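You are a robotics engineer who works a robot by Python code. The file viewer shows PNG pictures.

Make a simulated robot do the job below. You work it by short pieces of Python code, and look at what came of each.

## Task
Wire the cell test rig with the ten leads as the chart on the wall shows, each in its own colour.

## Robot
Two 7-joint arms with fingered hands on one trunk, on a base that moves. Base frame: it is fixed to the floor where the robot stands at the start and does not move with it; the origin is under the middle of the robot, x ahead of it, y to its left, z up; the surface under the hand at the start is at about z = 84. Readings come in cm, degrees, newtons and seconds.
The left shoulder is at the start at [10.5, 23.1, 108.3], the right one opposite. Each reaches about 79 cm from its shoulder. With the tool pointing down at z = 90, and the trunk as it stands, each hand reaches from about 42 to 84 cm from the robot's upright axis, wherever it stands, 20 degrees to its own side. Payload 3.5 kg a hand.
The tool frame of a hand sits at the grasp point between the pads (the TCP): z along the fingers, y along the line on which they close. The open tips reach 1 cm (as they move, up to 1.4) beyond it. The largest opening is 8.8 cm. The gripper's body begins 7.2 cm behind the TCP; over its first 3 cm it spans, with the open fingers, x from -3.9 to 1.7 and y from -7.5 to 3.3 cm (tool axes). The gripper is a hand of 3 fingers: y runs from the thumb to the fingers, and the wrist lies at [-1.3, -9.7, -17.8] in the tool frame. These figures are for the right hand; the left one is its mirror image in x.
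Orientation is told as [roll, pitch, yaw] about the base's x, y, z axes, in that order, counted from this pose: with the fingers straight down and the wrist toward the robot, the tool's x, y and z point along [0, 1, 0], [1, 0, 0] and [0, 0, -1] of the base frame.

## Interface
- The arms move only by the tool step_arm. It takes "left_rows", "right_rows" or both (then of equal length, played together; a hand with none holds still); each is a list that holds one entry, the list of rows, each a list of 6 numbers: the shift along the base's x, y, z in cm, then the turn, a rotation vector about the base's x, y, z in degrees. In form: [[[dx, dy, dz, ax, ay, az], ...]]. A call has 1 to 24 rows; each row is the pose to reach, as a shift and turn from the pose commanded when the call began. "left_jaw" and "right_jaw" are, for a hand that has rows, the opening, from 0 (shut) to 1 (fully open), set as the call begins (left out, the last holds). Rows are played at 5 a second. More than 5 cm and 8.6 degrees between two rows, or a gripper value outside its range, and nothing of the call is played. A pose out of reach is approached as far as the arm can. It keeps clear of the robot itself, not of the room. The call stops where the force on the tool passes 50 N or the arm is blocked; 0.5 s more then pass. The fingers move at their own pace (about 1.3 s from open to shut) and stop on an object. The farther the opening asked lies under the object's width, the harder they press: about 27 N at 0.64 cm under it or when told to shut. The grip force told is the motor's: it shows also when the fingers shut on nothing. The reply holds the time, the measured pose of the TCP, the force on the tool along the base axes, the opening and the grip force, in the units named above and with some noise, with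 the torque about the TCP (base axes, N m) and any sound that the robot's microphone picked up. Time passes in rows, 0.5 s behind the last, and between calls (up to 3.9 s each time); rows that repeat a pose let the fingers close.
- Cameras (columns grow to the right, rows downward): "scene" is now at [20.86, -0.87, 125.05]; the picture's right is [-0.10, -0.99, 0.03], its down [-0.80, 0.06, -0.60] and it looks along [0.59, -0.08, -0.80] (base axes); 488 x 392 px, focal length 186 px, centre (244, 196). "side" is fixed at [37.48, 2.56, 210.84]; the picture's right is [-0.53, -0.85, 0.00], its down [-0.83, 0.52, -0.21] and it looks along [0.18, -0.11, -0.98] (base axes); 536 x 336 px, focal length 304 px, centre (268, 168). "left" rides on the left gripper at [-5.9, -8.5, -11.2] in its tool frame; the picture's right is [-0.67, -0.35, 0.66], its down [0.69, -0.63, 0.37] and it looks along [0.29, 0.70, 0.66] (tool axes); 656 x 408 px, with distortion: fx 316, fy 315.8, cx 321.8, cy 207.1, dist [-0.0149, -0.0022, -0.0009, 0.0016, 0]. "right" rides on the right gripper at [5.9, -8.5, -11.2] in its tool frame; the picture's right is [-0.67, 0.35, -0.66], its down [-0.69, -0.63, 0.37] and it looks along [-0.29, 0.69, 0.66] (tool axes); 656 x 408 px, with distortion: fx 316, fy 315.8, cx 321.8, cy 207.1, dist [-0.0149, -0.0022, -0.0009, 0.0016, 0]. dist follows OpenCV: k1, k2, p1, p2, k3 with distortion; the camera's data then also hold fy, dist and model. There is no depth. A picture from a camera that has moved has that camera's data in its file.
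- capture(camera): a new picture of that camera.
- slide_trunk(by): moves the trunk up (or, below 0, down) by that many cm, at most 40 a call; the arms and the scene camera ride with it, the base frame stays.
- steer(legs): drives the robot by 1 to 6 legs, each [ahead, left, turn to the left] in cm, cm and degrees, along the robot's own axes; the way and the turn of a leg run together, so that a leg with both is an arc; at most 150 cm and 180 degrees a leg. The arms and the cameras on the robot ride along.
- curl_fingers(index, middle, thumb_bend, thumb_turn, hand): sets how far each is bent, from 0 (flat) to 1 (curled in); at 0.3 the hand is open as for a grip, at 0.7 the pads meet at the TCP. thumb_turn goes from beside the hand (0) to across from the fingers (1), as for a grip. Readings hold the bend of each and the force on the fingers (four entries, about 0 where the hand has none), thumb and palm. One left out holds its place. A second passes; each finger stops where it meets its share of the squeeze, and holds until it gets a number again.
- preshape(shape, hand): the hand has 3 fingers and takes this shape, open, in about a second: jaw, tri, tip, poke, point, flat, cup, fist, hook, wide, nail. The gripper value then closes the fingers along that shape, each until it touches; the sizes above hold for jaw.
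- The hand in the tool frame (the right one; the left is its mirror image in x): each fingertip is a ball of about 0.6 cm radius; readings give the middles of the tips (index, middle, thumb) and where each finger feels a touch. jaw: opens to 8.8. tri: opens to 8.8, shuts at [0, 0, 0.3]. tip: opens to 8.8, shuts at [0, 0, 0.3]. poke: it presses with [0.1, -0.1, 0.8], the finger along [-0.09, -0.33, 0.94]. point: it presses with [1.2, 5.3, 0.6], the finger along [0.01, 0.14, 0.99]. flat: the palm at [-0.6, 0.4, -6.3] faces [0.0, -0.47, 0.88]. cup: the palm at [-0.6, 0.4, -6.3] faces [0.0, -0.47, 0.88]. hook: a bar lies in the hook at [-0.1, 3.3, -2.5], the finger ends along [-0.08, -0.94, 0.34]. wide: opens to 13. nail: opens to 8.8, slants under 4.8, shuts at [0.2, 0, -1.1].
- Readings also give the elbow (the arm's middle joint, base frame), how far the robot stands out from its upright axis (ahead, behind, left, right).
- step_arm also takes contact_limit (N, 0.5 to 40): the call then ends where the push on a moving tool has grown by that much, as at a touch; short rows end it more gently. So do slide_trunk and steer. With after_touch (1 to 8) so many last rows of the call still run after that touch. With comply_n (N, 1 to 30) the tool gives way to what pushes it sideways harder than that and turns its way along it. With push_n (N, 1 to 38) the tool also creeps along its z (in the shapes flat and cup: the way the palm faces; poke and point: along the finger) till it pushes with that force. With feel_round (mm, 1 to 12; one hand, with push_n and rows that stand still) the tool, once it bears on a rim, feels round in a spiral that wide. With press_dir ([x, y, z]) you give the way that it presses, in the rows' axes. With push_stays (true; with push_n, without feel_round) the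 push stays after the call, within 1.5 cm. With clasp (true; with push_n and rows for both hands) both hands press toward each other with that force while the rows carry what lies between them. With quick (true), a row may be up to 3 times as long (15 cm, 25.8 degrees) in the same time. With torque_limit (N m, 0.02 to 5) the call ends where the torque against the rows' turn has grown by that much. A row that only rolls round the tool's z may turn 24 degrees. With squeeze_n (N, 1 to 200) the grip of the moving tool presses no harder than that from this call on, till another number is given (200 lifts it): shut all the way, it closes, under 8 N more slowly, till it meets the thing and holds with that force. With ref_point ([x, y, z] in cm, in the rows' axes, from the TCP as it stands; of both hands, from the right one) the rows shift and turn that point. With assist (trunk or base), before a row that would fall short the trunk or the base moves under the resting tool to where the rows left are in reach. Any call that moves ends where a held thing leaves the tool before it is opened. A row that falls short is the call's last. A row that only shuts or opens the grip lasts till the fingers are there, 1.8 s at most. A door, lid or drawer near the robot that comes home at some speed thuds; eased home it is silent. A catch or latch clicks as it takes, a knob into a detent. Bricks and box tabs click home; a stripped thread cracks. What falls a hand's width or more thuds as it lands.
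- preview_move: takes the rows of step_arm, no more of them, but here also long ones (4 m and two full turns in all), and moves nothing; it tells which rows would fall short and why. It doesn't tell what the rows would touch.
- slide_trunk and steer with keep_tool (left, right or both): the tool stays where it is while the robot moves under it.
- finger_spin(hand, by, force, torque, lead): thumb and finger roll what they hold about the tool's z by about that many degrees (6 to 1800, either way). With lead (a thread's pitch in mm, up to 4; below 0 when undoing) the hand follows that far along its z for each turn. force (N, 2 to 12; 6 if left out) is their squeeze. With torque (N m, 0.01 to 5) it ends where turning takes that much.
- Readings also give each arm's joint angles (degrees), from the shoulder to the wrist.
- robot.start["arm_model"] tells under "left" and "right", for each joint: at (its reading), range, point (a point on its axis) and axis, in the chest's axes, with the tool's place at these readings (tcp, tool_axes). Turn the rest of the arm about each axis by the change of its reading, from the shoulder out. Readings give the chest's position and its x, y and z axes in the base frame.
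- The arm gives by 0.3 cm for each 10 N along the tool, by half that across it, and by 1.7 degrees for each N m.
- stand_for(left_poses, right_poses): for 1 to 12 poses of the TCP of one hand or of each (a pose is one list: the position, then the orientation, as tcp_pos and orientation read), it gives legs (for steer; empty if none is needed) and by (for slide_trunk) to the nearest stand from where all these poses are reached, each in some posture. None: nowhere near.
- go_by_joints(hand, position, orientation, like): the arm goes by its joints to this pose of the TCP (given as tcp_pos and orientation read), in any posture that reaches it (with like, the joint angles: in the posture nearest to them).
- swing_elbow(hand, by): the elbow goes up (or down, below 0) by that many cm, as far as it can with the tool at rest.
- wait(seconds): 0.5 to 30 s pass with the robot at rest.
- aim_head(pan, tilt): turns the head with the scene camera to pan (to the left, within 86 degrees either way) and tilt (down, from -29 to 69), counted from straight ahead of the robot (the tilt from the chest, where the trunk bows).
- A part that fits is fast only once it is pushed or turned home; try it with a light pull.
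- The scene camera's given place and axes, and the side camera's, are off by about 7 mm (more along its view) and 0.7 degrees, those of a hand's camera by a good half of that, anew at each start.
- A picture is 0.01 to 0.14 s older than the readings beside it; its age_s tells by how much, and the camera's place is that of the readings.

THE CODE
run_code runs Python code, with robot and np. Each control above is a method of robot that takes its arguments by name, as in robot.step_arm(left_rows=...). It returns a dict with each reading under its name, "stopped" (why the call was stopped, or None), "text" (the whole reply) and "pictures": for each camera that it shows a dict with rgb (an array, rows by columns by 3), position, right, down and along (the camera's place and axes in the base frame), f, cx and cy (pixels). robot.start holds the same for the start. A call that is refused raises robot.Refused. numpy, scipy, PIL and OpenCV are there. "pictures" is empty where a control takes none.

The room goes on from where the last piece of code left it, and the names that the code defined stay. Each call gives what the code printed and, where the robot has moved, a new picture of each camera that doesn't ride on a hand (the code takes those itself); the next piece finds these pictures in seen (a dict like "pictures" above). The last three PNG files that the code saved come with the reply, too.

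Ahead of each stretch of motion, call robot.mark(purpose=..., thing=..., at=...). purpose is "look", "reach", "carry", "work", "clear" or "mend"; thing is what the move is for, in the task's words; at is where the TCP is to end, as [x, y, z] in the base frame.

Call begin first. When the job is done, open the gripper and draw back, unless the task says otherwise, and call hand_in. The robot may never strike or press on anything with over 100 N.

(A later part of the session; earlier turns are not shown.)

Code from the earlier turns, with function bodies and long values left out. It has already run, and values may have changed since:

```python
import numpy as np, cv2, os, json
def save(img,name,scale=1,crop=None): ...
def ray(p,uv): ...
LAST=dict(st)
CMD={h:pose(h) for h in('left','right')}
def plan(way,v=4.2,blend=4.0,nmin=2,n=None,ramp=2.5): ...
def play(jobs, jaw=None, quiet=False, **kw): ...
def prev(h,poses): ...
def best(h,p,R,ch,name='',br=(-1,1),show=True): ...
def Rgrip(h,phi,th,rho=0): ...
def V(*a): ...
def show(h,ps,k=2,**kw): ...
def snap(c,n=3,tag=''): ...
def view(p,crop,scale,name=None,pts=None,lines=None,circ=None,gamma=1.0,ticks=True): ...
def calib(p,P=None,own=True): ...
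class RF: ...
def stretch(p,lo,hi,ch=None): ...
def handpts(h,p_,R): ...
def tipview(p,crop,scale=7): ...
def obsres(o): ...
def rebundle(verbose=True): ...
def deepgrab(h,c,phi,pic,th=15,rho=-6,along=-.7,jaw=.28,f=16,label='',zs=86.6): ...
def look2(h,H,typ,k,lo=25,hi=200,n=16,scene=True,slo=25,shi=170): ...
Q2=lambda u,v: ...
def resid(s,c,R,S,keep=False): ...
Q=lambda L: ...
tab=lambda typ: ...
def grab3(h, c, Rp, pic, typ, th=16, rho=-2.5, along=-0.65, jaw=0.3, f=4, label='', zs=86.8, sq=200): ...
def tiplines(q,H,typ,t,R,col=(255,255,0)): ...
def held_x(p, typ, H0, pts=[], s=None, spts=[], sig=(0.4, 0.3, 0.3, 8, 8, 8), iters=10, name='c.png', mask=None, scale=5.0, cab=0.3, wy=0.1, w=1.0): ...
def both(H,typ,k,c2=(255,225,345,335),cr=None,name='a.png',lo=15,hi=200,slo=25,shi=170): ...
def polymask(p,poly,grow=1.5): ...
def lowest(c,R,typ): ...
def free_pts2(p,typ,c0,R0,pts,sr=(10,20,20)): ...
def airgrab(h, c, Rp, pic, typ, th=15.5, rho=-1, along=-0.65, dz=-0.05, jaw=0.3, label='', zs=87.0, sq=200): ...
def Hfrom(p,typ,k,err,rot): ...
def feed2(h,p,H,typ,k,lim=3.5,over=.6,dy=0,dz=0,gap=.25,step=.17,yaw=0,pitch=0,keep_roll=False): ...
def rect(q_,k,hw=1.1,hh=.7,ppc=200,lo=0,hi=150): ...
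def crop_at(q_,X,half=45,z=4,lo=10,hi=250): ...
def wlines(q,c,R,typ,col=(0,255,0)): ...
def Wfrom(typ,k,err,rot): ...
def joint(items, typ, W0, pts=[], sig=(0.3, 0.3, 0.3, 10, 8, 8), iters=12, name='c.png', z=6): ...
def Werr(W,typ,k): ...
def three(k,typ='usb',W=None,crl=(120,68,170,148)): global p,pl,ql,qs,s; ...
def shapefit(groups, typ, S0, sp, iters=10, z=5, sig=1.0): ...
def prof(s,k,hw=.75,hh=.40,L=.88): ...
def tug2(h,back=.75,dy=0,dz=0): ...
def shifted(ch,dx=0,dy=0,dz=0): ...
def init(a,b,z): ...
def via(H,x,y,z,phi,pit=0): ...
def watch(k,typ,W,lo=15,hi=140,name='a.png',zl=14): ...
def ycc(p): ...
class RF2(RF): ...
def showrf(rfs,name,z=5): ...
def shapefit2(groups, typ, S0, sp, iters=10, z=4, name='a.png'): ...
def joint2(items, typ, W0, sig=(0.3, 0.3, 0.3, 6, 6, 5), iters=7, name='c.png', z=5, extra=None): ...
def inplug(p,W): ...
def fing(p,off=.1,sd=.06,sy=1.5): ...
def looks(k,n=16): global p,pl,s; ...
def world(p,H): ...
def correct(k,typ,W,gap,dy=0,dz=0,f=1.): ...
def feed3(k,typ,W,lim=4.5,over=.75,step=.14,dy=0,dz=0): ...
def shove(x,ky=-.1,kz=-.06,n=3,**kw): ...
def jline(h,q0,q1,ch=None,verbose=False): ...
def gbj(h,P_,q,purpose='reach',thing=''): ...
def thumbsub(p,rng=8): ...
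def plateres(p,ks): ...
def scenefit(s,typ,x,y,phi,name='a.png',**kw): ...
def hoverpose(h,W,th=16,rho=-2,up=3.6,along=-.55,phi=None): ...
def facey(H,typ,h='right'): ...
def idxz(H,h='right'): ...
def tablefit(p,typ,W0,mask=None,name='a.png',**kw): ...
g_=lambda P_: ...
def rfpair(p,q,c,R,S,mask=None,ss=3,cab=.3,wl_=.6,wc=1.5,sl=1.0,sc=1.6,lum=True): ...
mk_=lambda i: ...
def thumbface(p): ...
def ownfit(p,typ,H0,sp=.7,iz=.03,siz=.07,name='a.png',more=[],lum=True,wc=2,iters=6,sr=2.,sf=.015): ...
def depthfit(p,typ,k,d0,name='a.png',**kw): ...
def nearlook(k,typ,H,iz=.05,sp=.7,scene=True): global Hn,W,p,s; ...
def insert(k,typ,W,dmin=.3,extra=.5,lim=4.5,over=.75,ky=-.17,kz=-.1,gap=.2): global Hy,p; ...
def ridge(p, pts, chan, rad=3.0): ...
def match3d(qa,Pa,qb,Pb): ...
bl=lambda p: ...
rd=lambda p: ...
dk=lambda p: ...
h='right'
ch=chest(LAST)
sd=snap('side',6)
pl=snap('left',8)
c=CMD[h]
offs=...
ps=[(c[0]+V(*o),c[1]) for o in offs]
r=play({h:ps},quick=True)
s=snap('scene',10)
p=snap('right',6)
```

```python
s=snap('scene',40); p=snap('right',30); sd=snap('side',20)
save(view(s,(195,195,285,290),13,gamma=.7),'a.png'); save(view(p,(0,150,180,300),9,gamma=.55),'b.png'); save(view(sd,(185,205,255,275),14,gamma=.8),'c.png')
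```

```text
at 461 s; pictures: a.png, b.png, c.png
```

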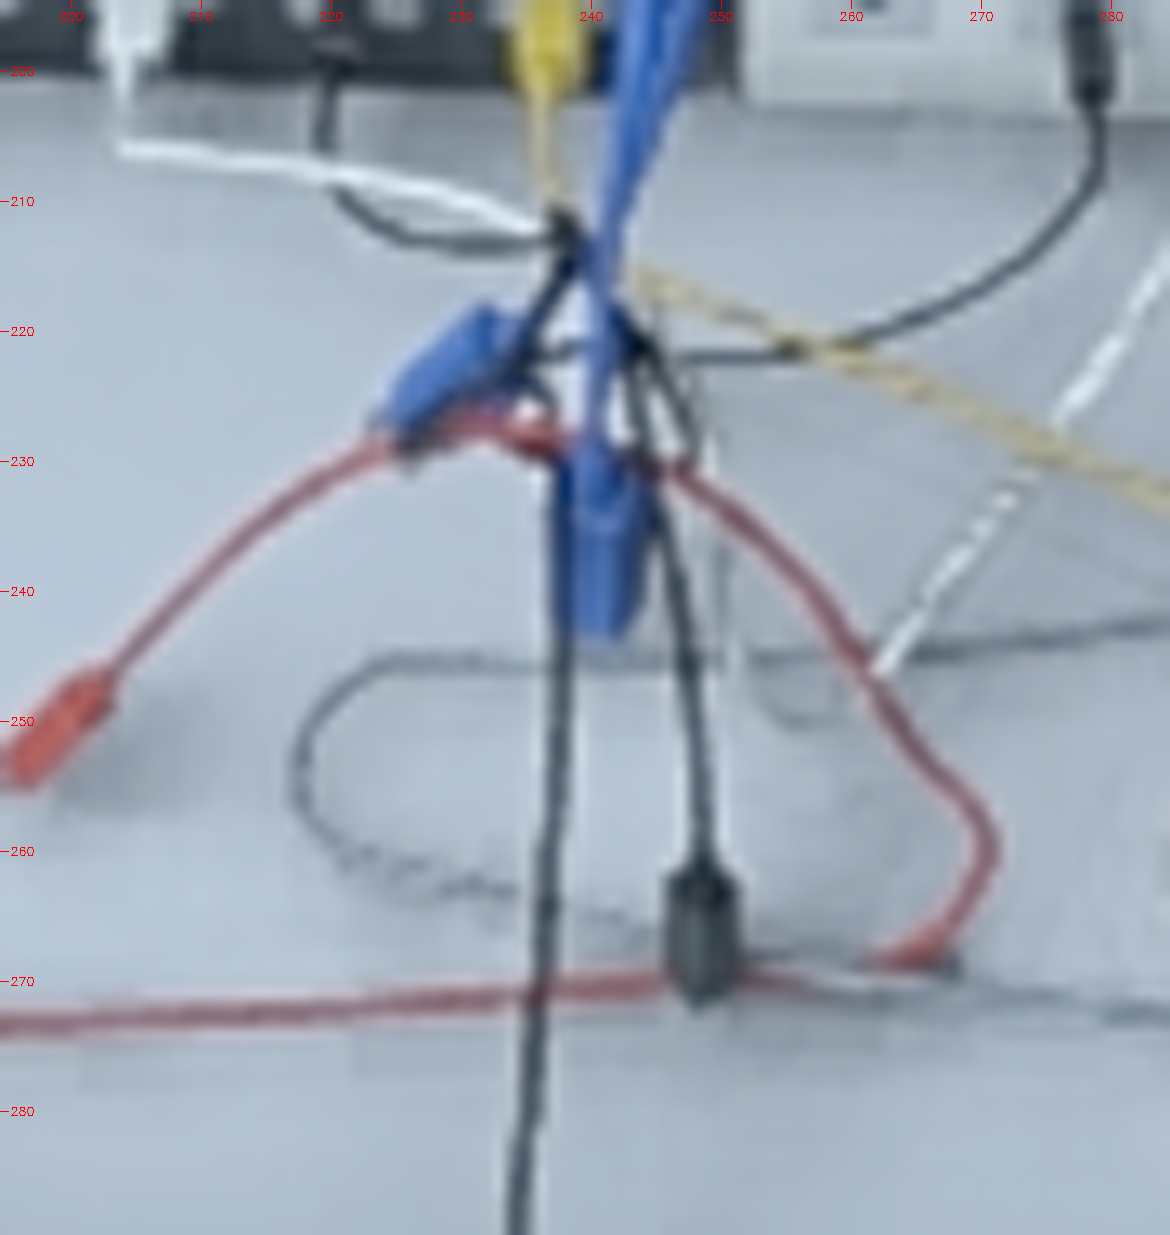

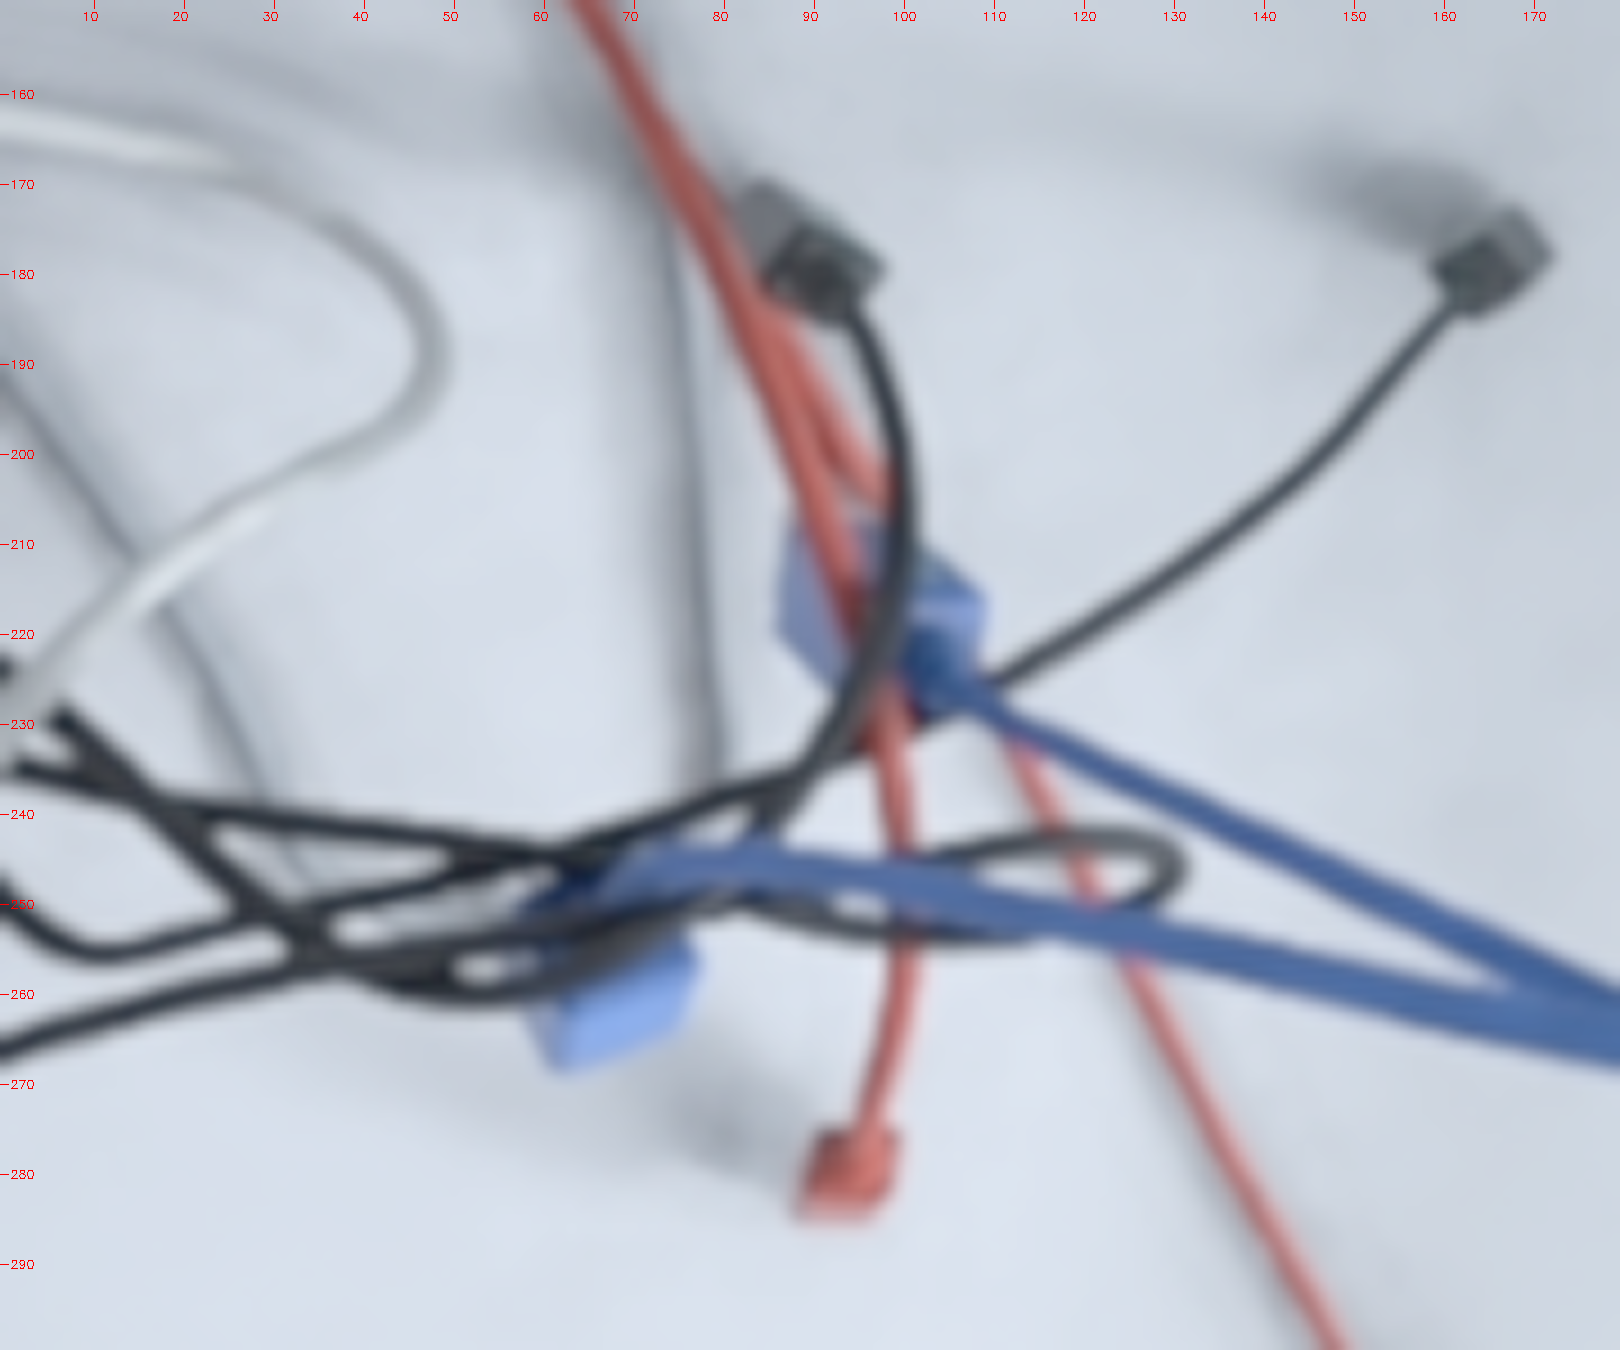

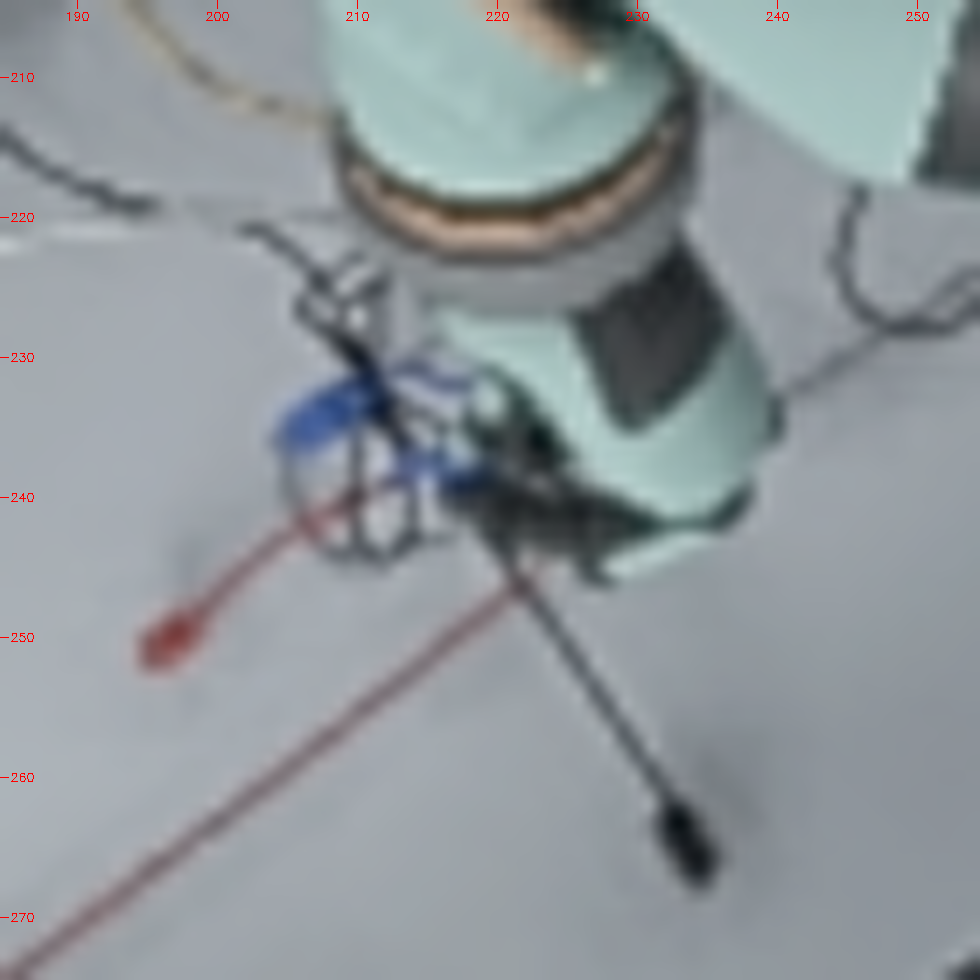

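```python
def tri(qa,ua,qb,ub):
    d=ray(qa,ua)[0]; e=ray(qb,ub)[0]; b=qb['position']-qa['position']; t=np.linalg.lstsq(np.c_[d,-e],b,rcond=None)[0]
    A_=qa['position']+d*t[0]; B_=qb['position']+e*t[1]; return ((A_+B_)/2).round(1),round(np.linalg.norm(A_-B_),2)
qs,qp=calib(s),calib(p); print(qp['position'])
for n_,a_,b_ in [('near plug',(240.5,238),(96,216)),('near neck',(240.5,230),(103,224)),('far plug',(229,223),(66,260)),('far neck',(235,220),(62,249)),('A-right plug',(248.5,266),(89,177)),('A-left plug',(231,309),(165,178)),('red far plug',(199,251),(94,280)),('loop tip',(226,229),(131,246)),('A-right top',(238,211),(68,256)),('white U',(256,250),(48,188)),('red U',(271,260),(58,137))]:
    print(n_,tri(qs,a_,qp,b_))
```

```text
[ 51.74   5.05 129.42]
near plug (array([44.5, 18.4, 94.3]), np.float64(0.13))
near neck (array([44.7, 18.4, 96.8]), np.float64(0.05))
far plug (array([48.2, 21.3, 94.7]), np.float64(0.08))
far neck (array([48.2, 19.8, 95.7]), np.float64(0.29))
A-right plug (array([42.2, 16.5, 86.8]), np.float64(0.17))
A-left plug (array([33.4, 19.6, 85.9]), np.float64(0.11))
red far plug (array([45.7, 29.2, 86.5]), np.float64(0.0))
loop tip (array([43.6, 21. , 98.3]), np.float64(0.29))
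A-right top (array([48.4, 19.2, 98.7]), np.float64(0.0))
white U (array([46.1, 15.5, 88. ]), np.float64(1.22))
red U (array([43.7, 11.4, 87.5]), np.float64(0.01))
at 461 s; pictures: none, as the robot has not moved
```

```python
c=CMD[h]
way=[c,(V(45.5,17.5,113),Rgrip(h,100,37,16)),(V(50,23.5,108),Rgrip(h,88,44,16))]
ps=plan(way,v=2.6,blend=4); show(h,ps,k=2); prev(h,ps)
R=way[-1][1]; print('cam',way[-1][0]+R@V(5.9,-8.5,-11.2))
for P,o in [((50,30,106),(80,50,16)),((50,35,104),(70,55,16))]: best(h,V(*P),Rgrip(h,*o),ch,name=str((P,o)),br=(1,))
```

```text
[ 43.9  15.1 119.7] [135.  45. -80.  68. -69. 131.  -9.] 0.0 el [ 34. -13. 127.] wr [ 51.   8. 137.]
[ 45.   16.7 115.3] [128.  45. -76.  74. -68. 120.  -1.] 0.0 el [ 36. -14. 124.] wr [ 52.   8. 133.]
[ 46.7  19.1 111.7] [122.  43. -73.  75. -67. 110.   6.] 0.0 el [ 38. -13. 121.] wr [ 53.  10. 128.]
[ 49.   22.2 109.1] [118.  39. -72.  72. -67. 101.  12.] 0.0 el [ 39. -12. 118.] wr [ 55.  11. 125.]
[ 50.   23.5 108. ] [116.  37. -71.  71. -67.  97.  14.] 0.0 el [ 39. -11. 117.] wr [ 55.  12. 124.]
10 rows; max step 2.43 3.23 3.23
every row is in reach
right fingertips at the last pose, as now bent (base frame): [[49.7, 23.3, 107.2], [49.8, 24.4, 108.2], [50.2, 23.7, 107.9]]
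cam [ 56.66  11.24 114.15]
((50, 30, 106), (80, 50, 16)) r | m54 [116, 31, -73, 71, -60, 78, 25] el[40, -8, 116] J7 -22..28
((50, 35, 104), (70, 55, 16)) r | m51 [119, 28, -82, 75, -50, 55, 35] el[39, -6, 117] J7 -20..44
at 461 s; pictures: scene, side
```

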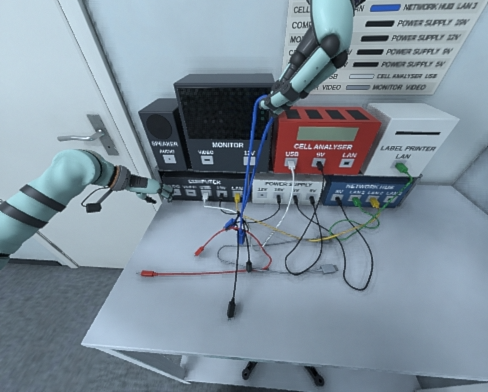

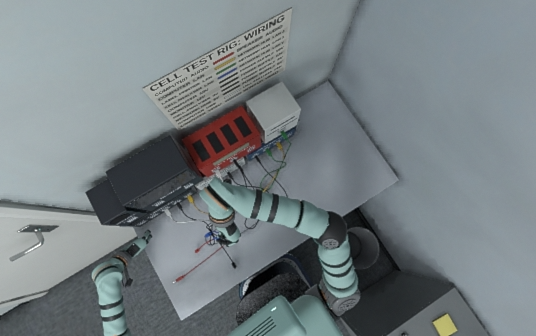

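```python
robot.mark(purpose='mend',thing='blue lead (lean its plugs over the snagged leads)',at=[50,23.5,108])
r=play({h:ps})
s=snap('scene',20); p=snap('right',12); sd=snap('side',10)
save(s,'a.png',5,crop=(130,130,340,350)); save(view(p,(0,60,400,408),3.6,gamma=.7),'b.png')
```

```text
right tcp [49.85, 23.48, 108.0] [-43.7, 15.7, 178.3] F [0.4, 1.0, -0.6] M [-0.02, 0.02, -0.01] w 0.0 g 27.6 ff [0.0, 0.1, 0.0, 0.0, 0.1, 0.0]
   q [137.8, 37.5, -108.7, 71.8, -28.7, 87.3, -2.8] elbow [35.42, -9.4, 126.41] tips [[0.59, 0.43, 0.4], [-0.91, 0.08, 0.39], [-0.1, -0.21, 0.3]]
   stopped: None | clock: 463.6 | right joints allow a turn about the tool's z of: [210.0, -180.0]
at 464 s; pictures: scene, side, a.png, b.png
```

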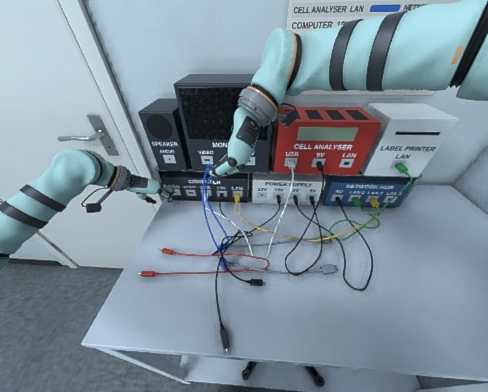

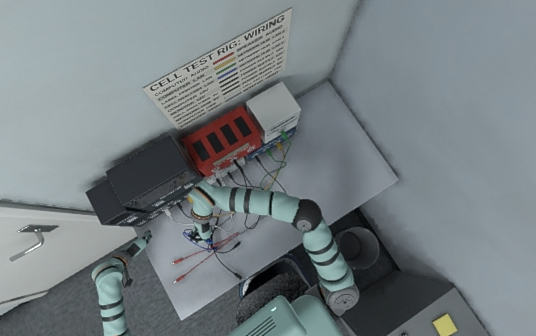

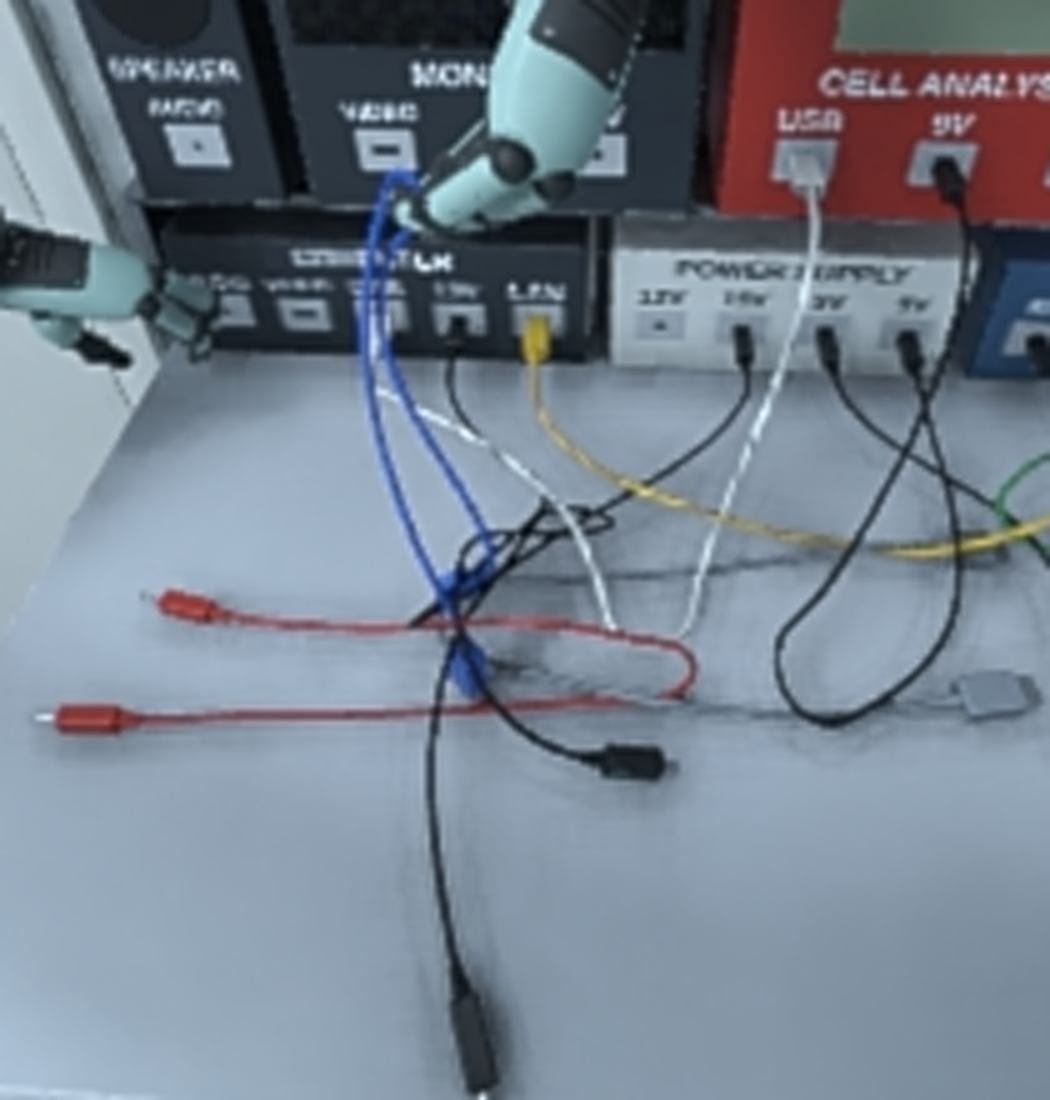

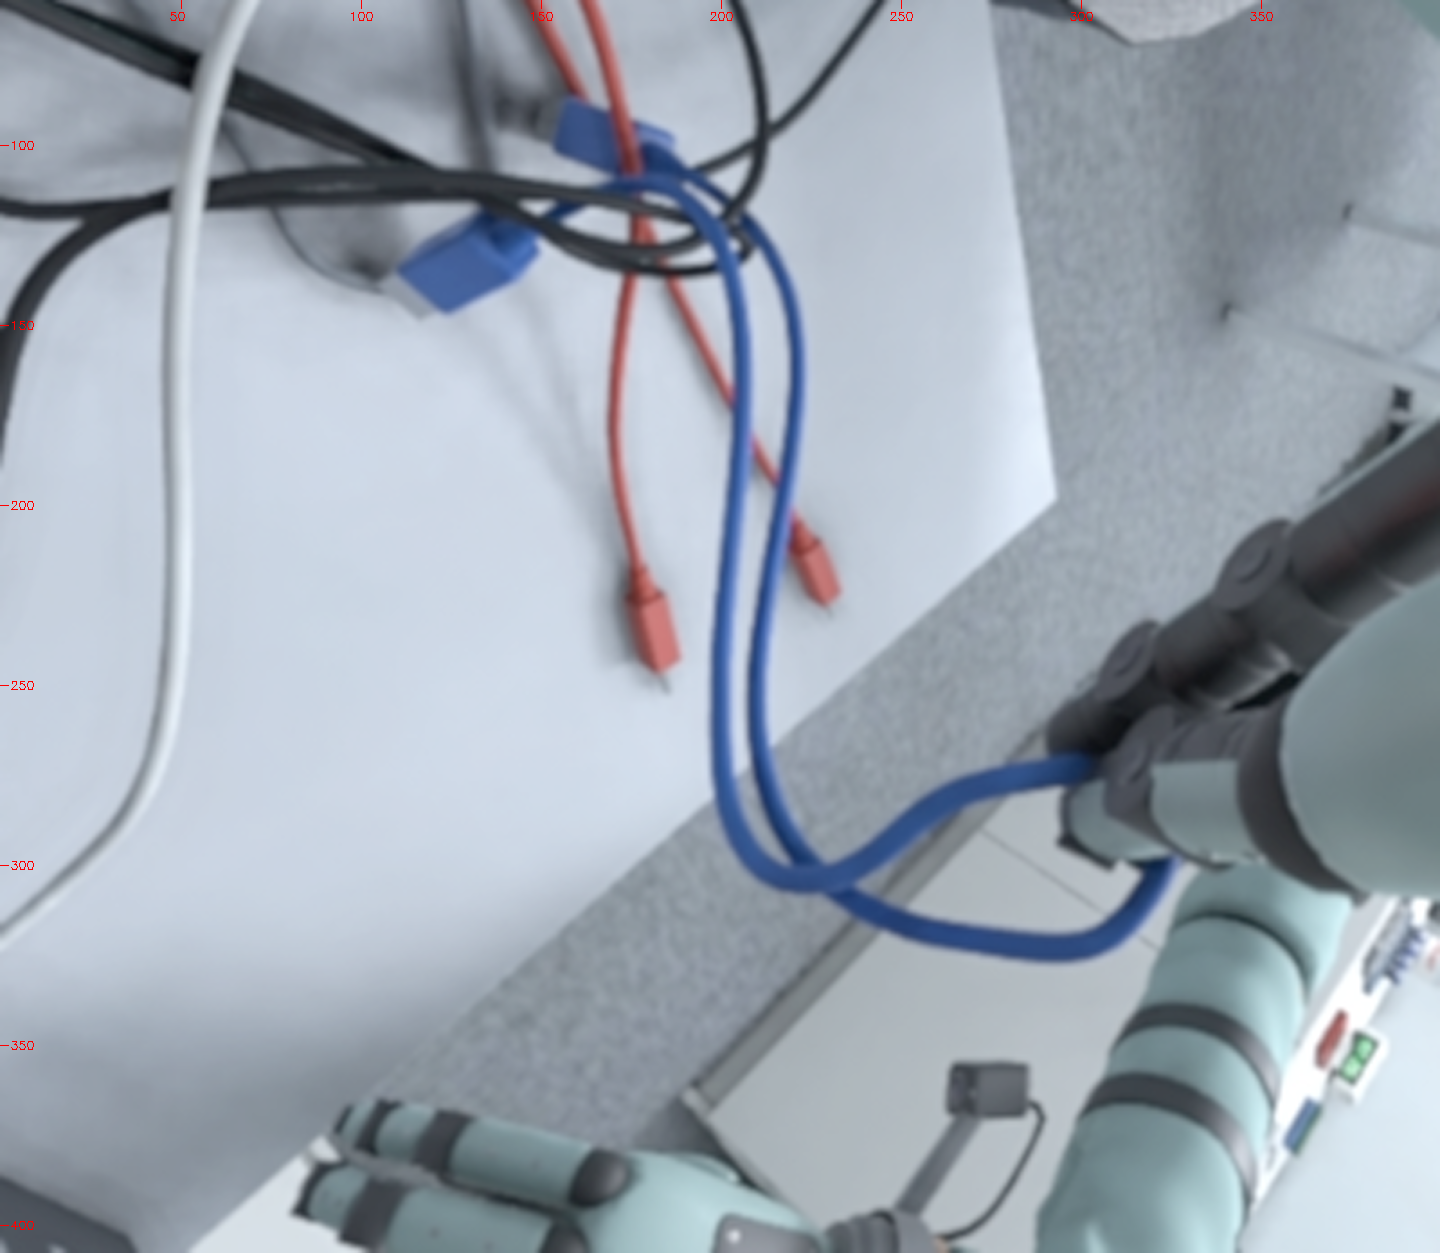

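```python
s=snap('scene',40); p=snap('right',30)
save(view(s,(195,215,275,295),14,gamma=.7),'a.png'); save(view(p,(60,20,280,190),7,gamma=.55),'b.png'); save(view(snap('side',20),(170,200,260,285),12,gamma=.8),'c.png')
```

```text
at 464 s; pictures: a.png, b.png, c.png
```

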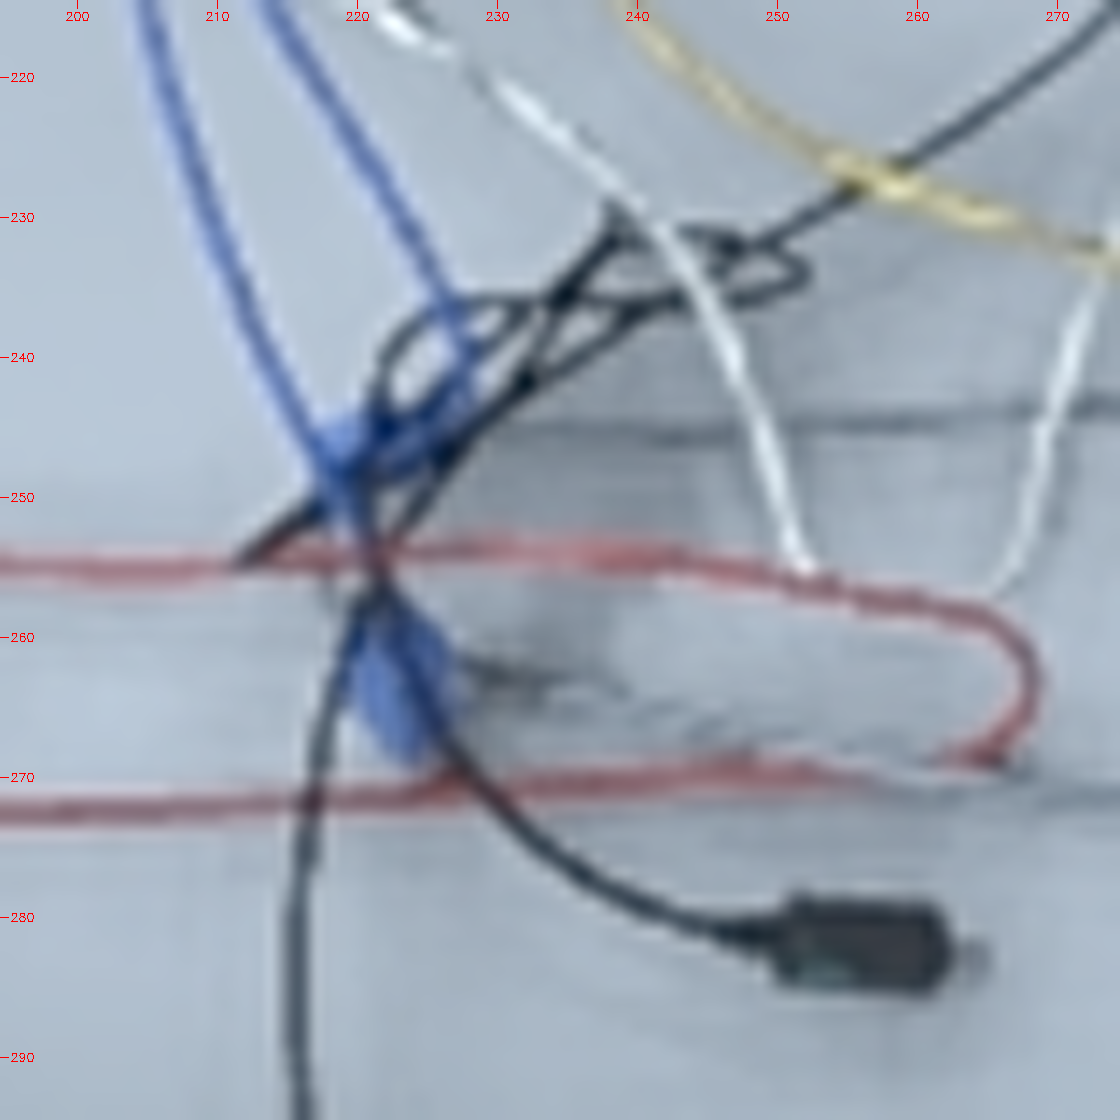

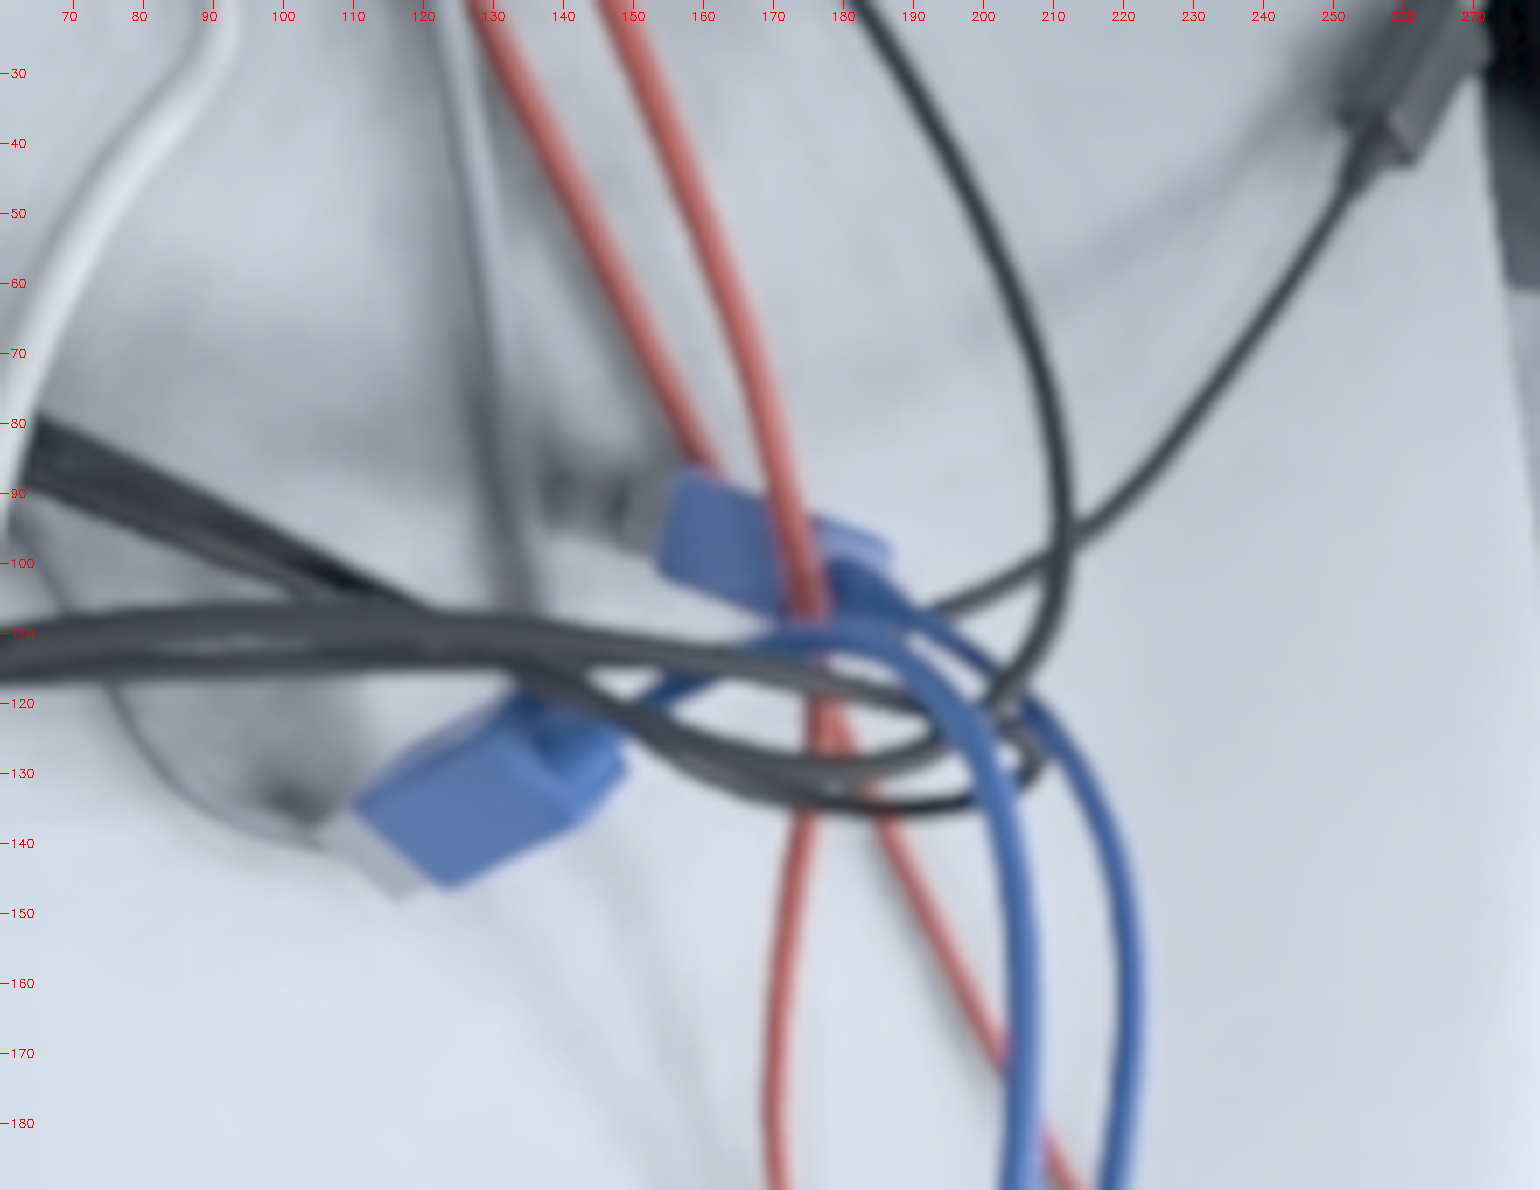

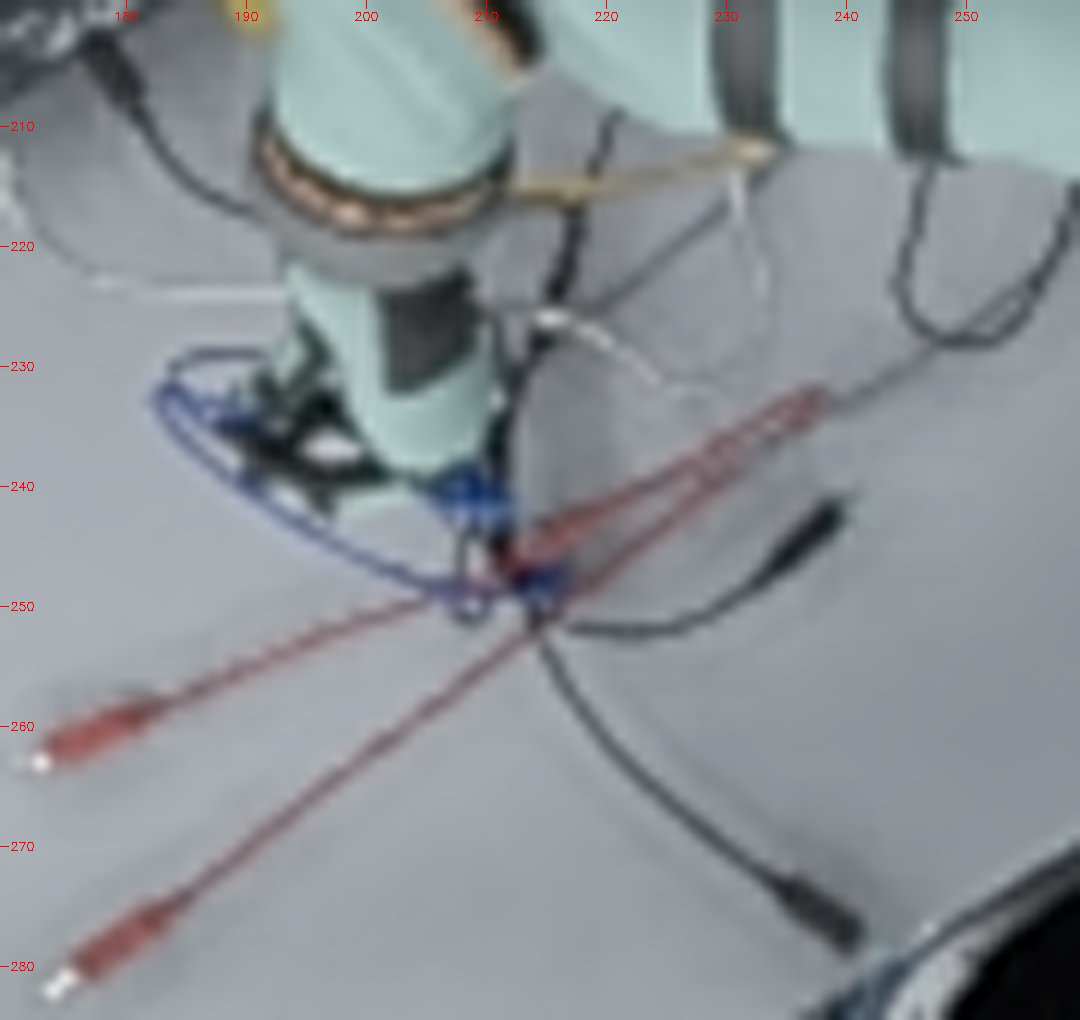

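```python
c=CMD[h]
way=[c,(V(50,32,102.5),Rgrip(h,84,47,16))]
ps=plan(way,v=2.6,blend=4); show(h,ps,k=2); prev(h,ps)
R=way[-1][1]; print('cam',way[-1][0]+R@V(5.9,-8.5,-11.2))
robot.mark(purpose='mend',thing='blue lead (lean its plugs over the snagged leads)',at=[50,32,102.5])
r=play({h:ps})
s=snap('scene',30); p=snap('right',20)
save(view(s,(160,170,290,310),8,gamma=.8),'a.png'); save(view(p,(0,0,400,408),3.2,gamma=.7),'b.png')
```

```text
[ 50.   23.9 107.7] [127.  38. -91.  71. -46.  89.   7.] 0.0 el [ 38. -11. 122.] wr [ 55.  12. 124.]
[ 50.   26.9 105.8] [118.  33. -77.  70. -59.  88.  15.] 0.0 el [ 39.  -9. 118.] wr [ 55.  15. 121.]
[ 50.   30.6 103.4] [114.  27. -73.  67. -65.  84.  20.] 0.0 el [ 40.  -6. 115.] wr [ 55.  18. 119.]
[ 50.   32.  102.5] [113.  24. -71.  65. -67.  83.  21.] 0.0 el [ 40.  -5. 114.] wr [ 54.  19. 118.]
7 rows; max step 2.21 0.93 0.93
every row is in reach
right fingertips at the last pose, as now bent (base frame): [[49.7, 31.8, 101.7], [49.8, 32.9, 102.8], [50.2, 32.2, 102.4]]
cam [ 55.94  19.09 108.04]
right tcp [49.91, 32.04, 102.38] [-47.0, 15.8, 174.4] F [-0.6, -0.7, 1.1] M [0.02, 0.0, 0.01] w 0.0 g 27.3 ff [0.0, 0.0, 0.1, 0.1, 0.0, 0.1]
   q [132.7, 25.2, -106.8, 66.6, -22.6, 72.6, 3.2] elbow [36.96, -3.67, 122.28] tips [[0.59, 0.43, 0.4], [-0.91, 0.08, 0.39], [-0.1, -0.21, 0.3]]
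   stopped: None | clock: 465.3 | right joints allow a turn about the tool's z of: [190.0, -110.0]
at 465 s; pictures: scene, side, a.png, b.png
```

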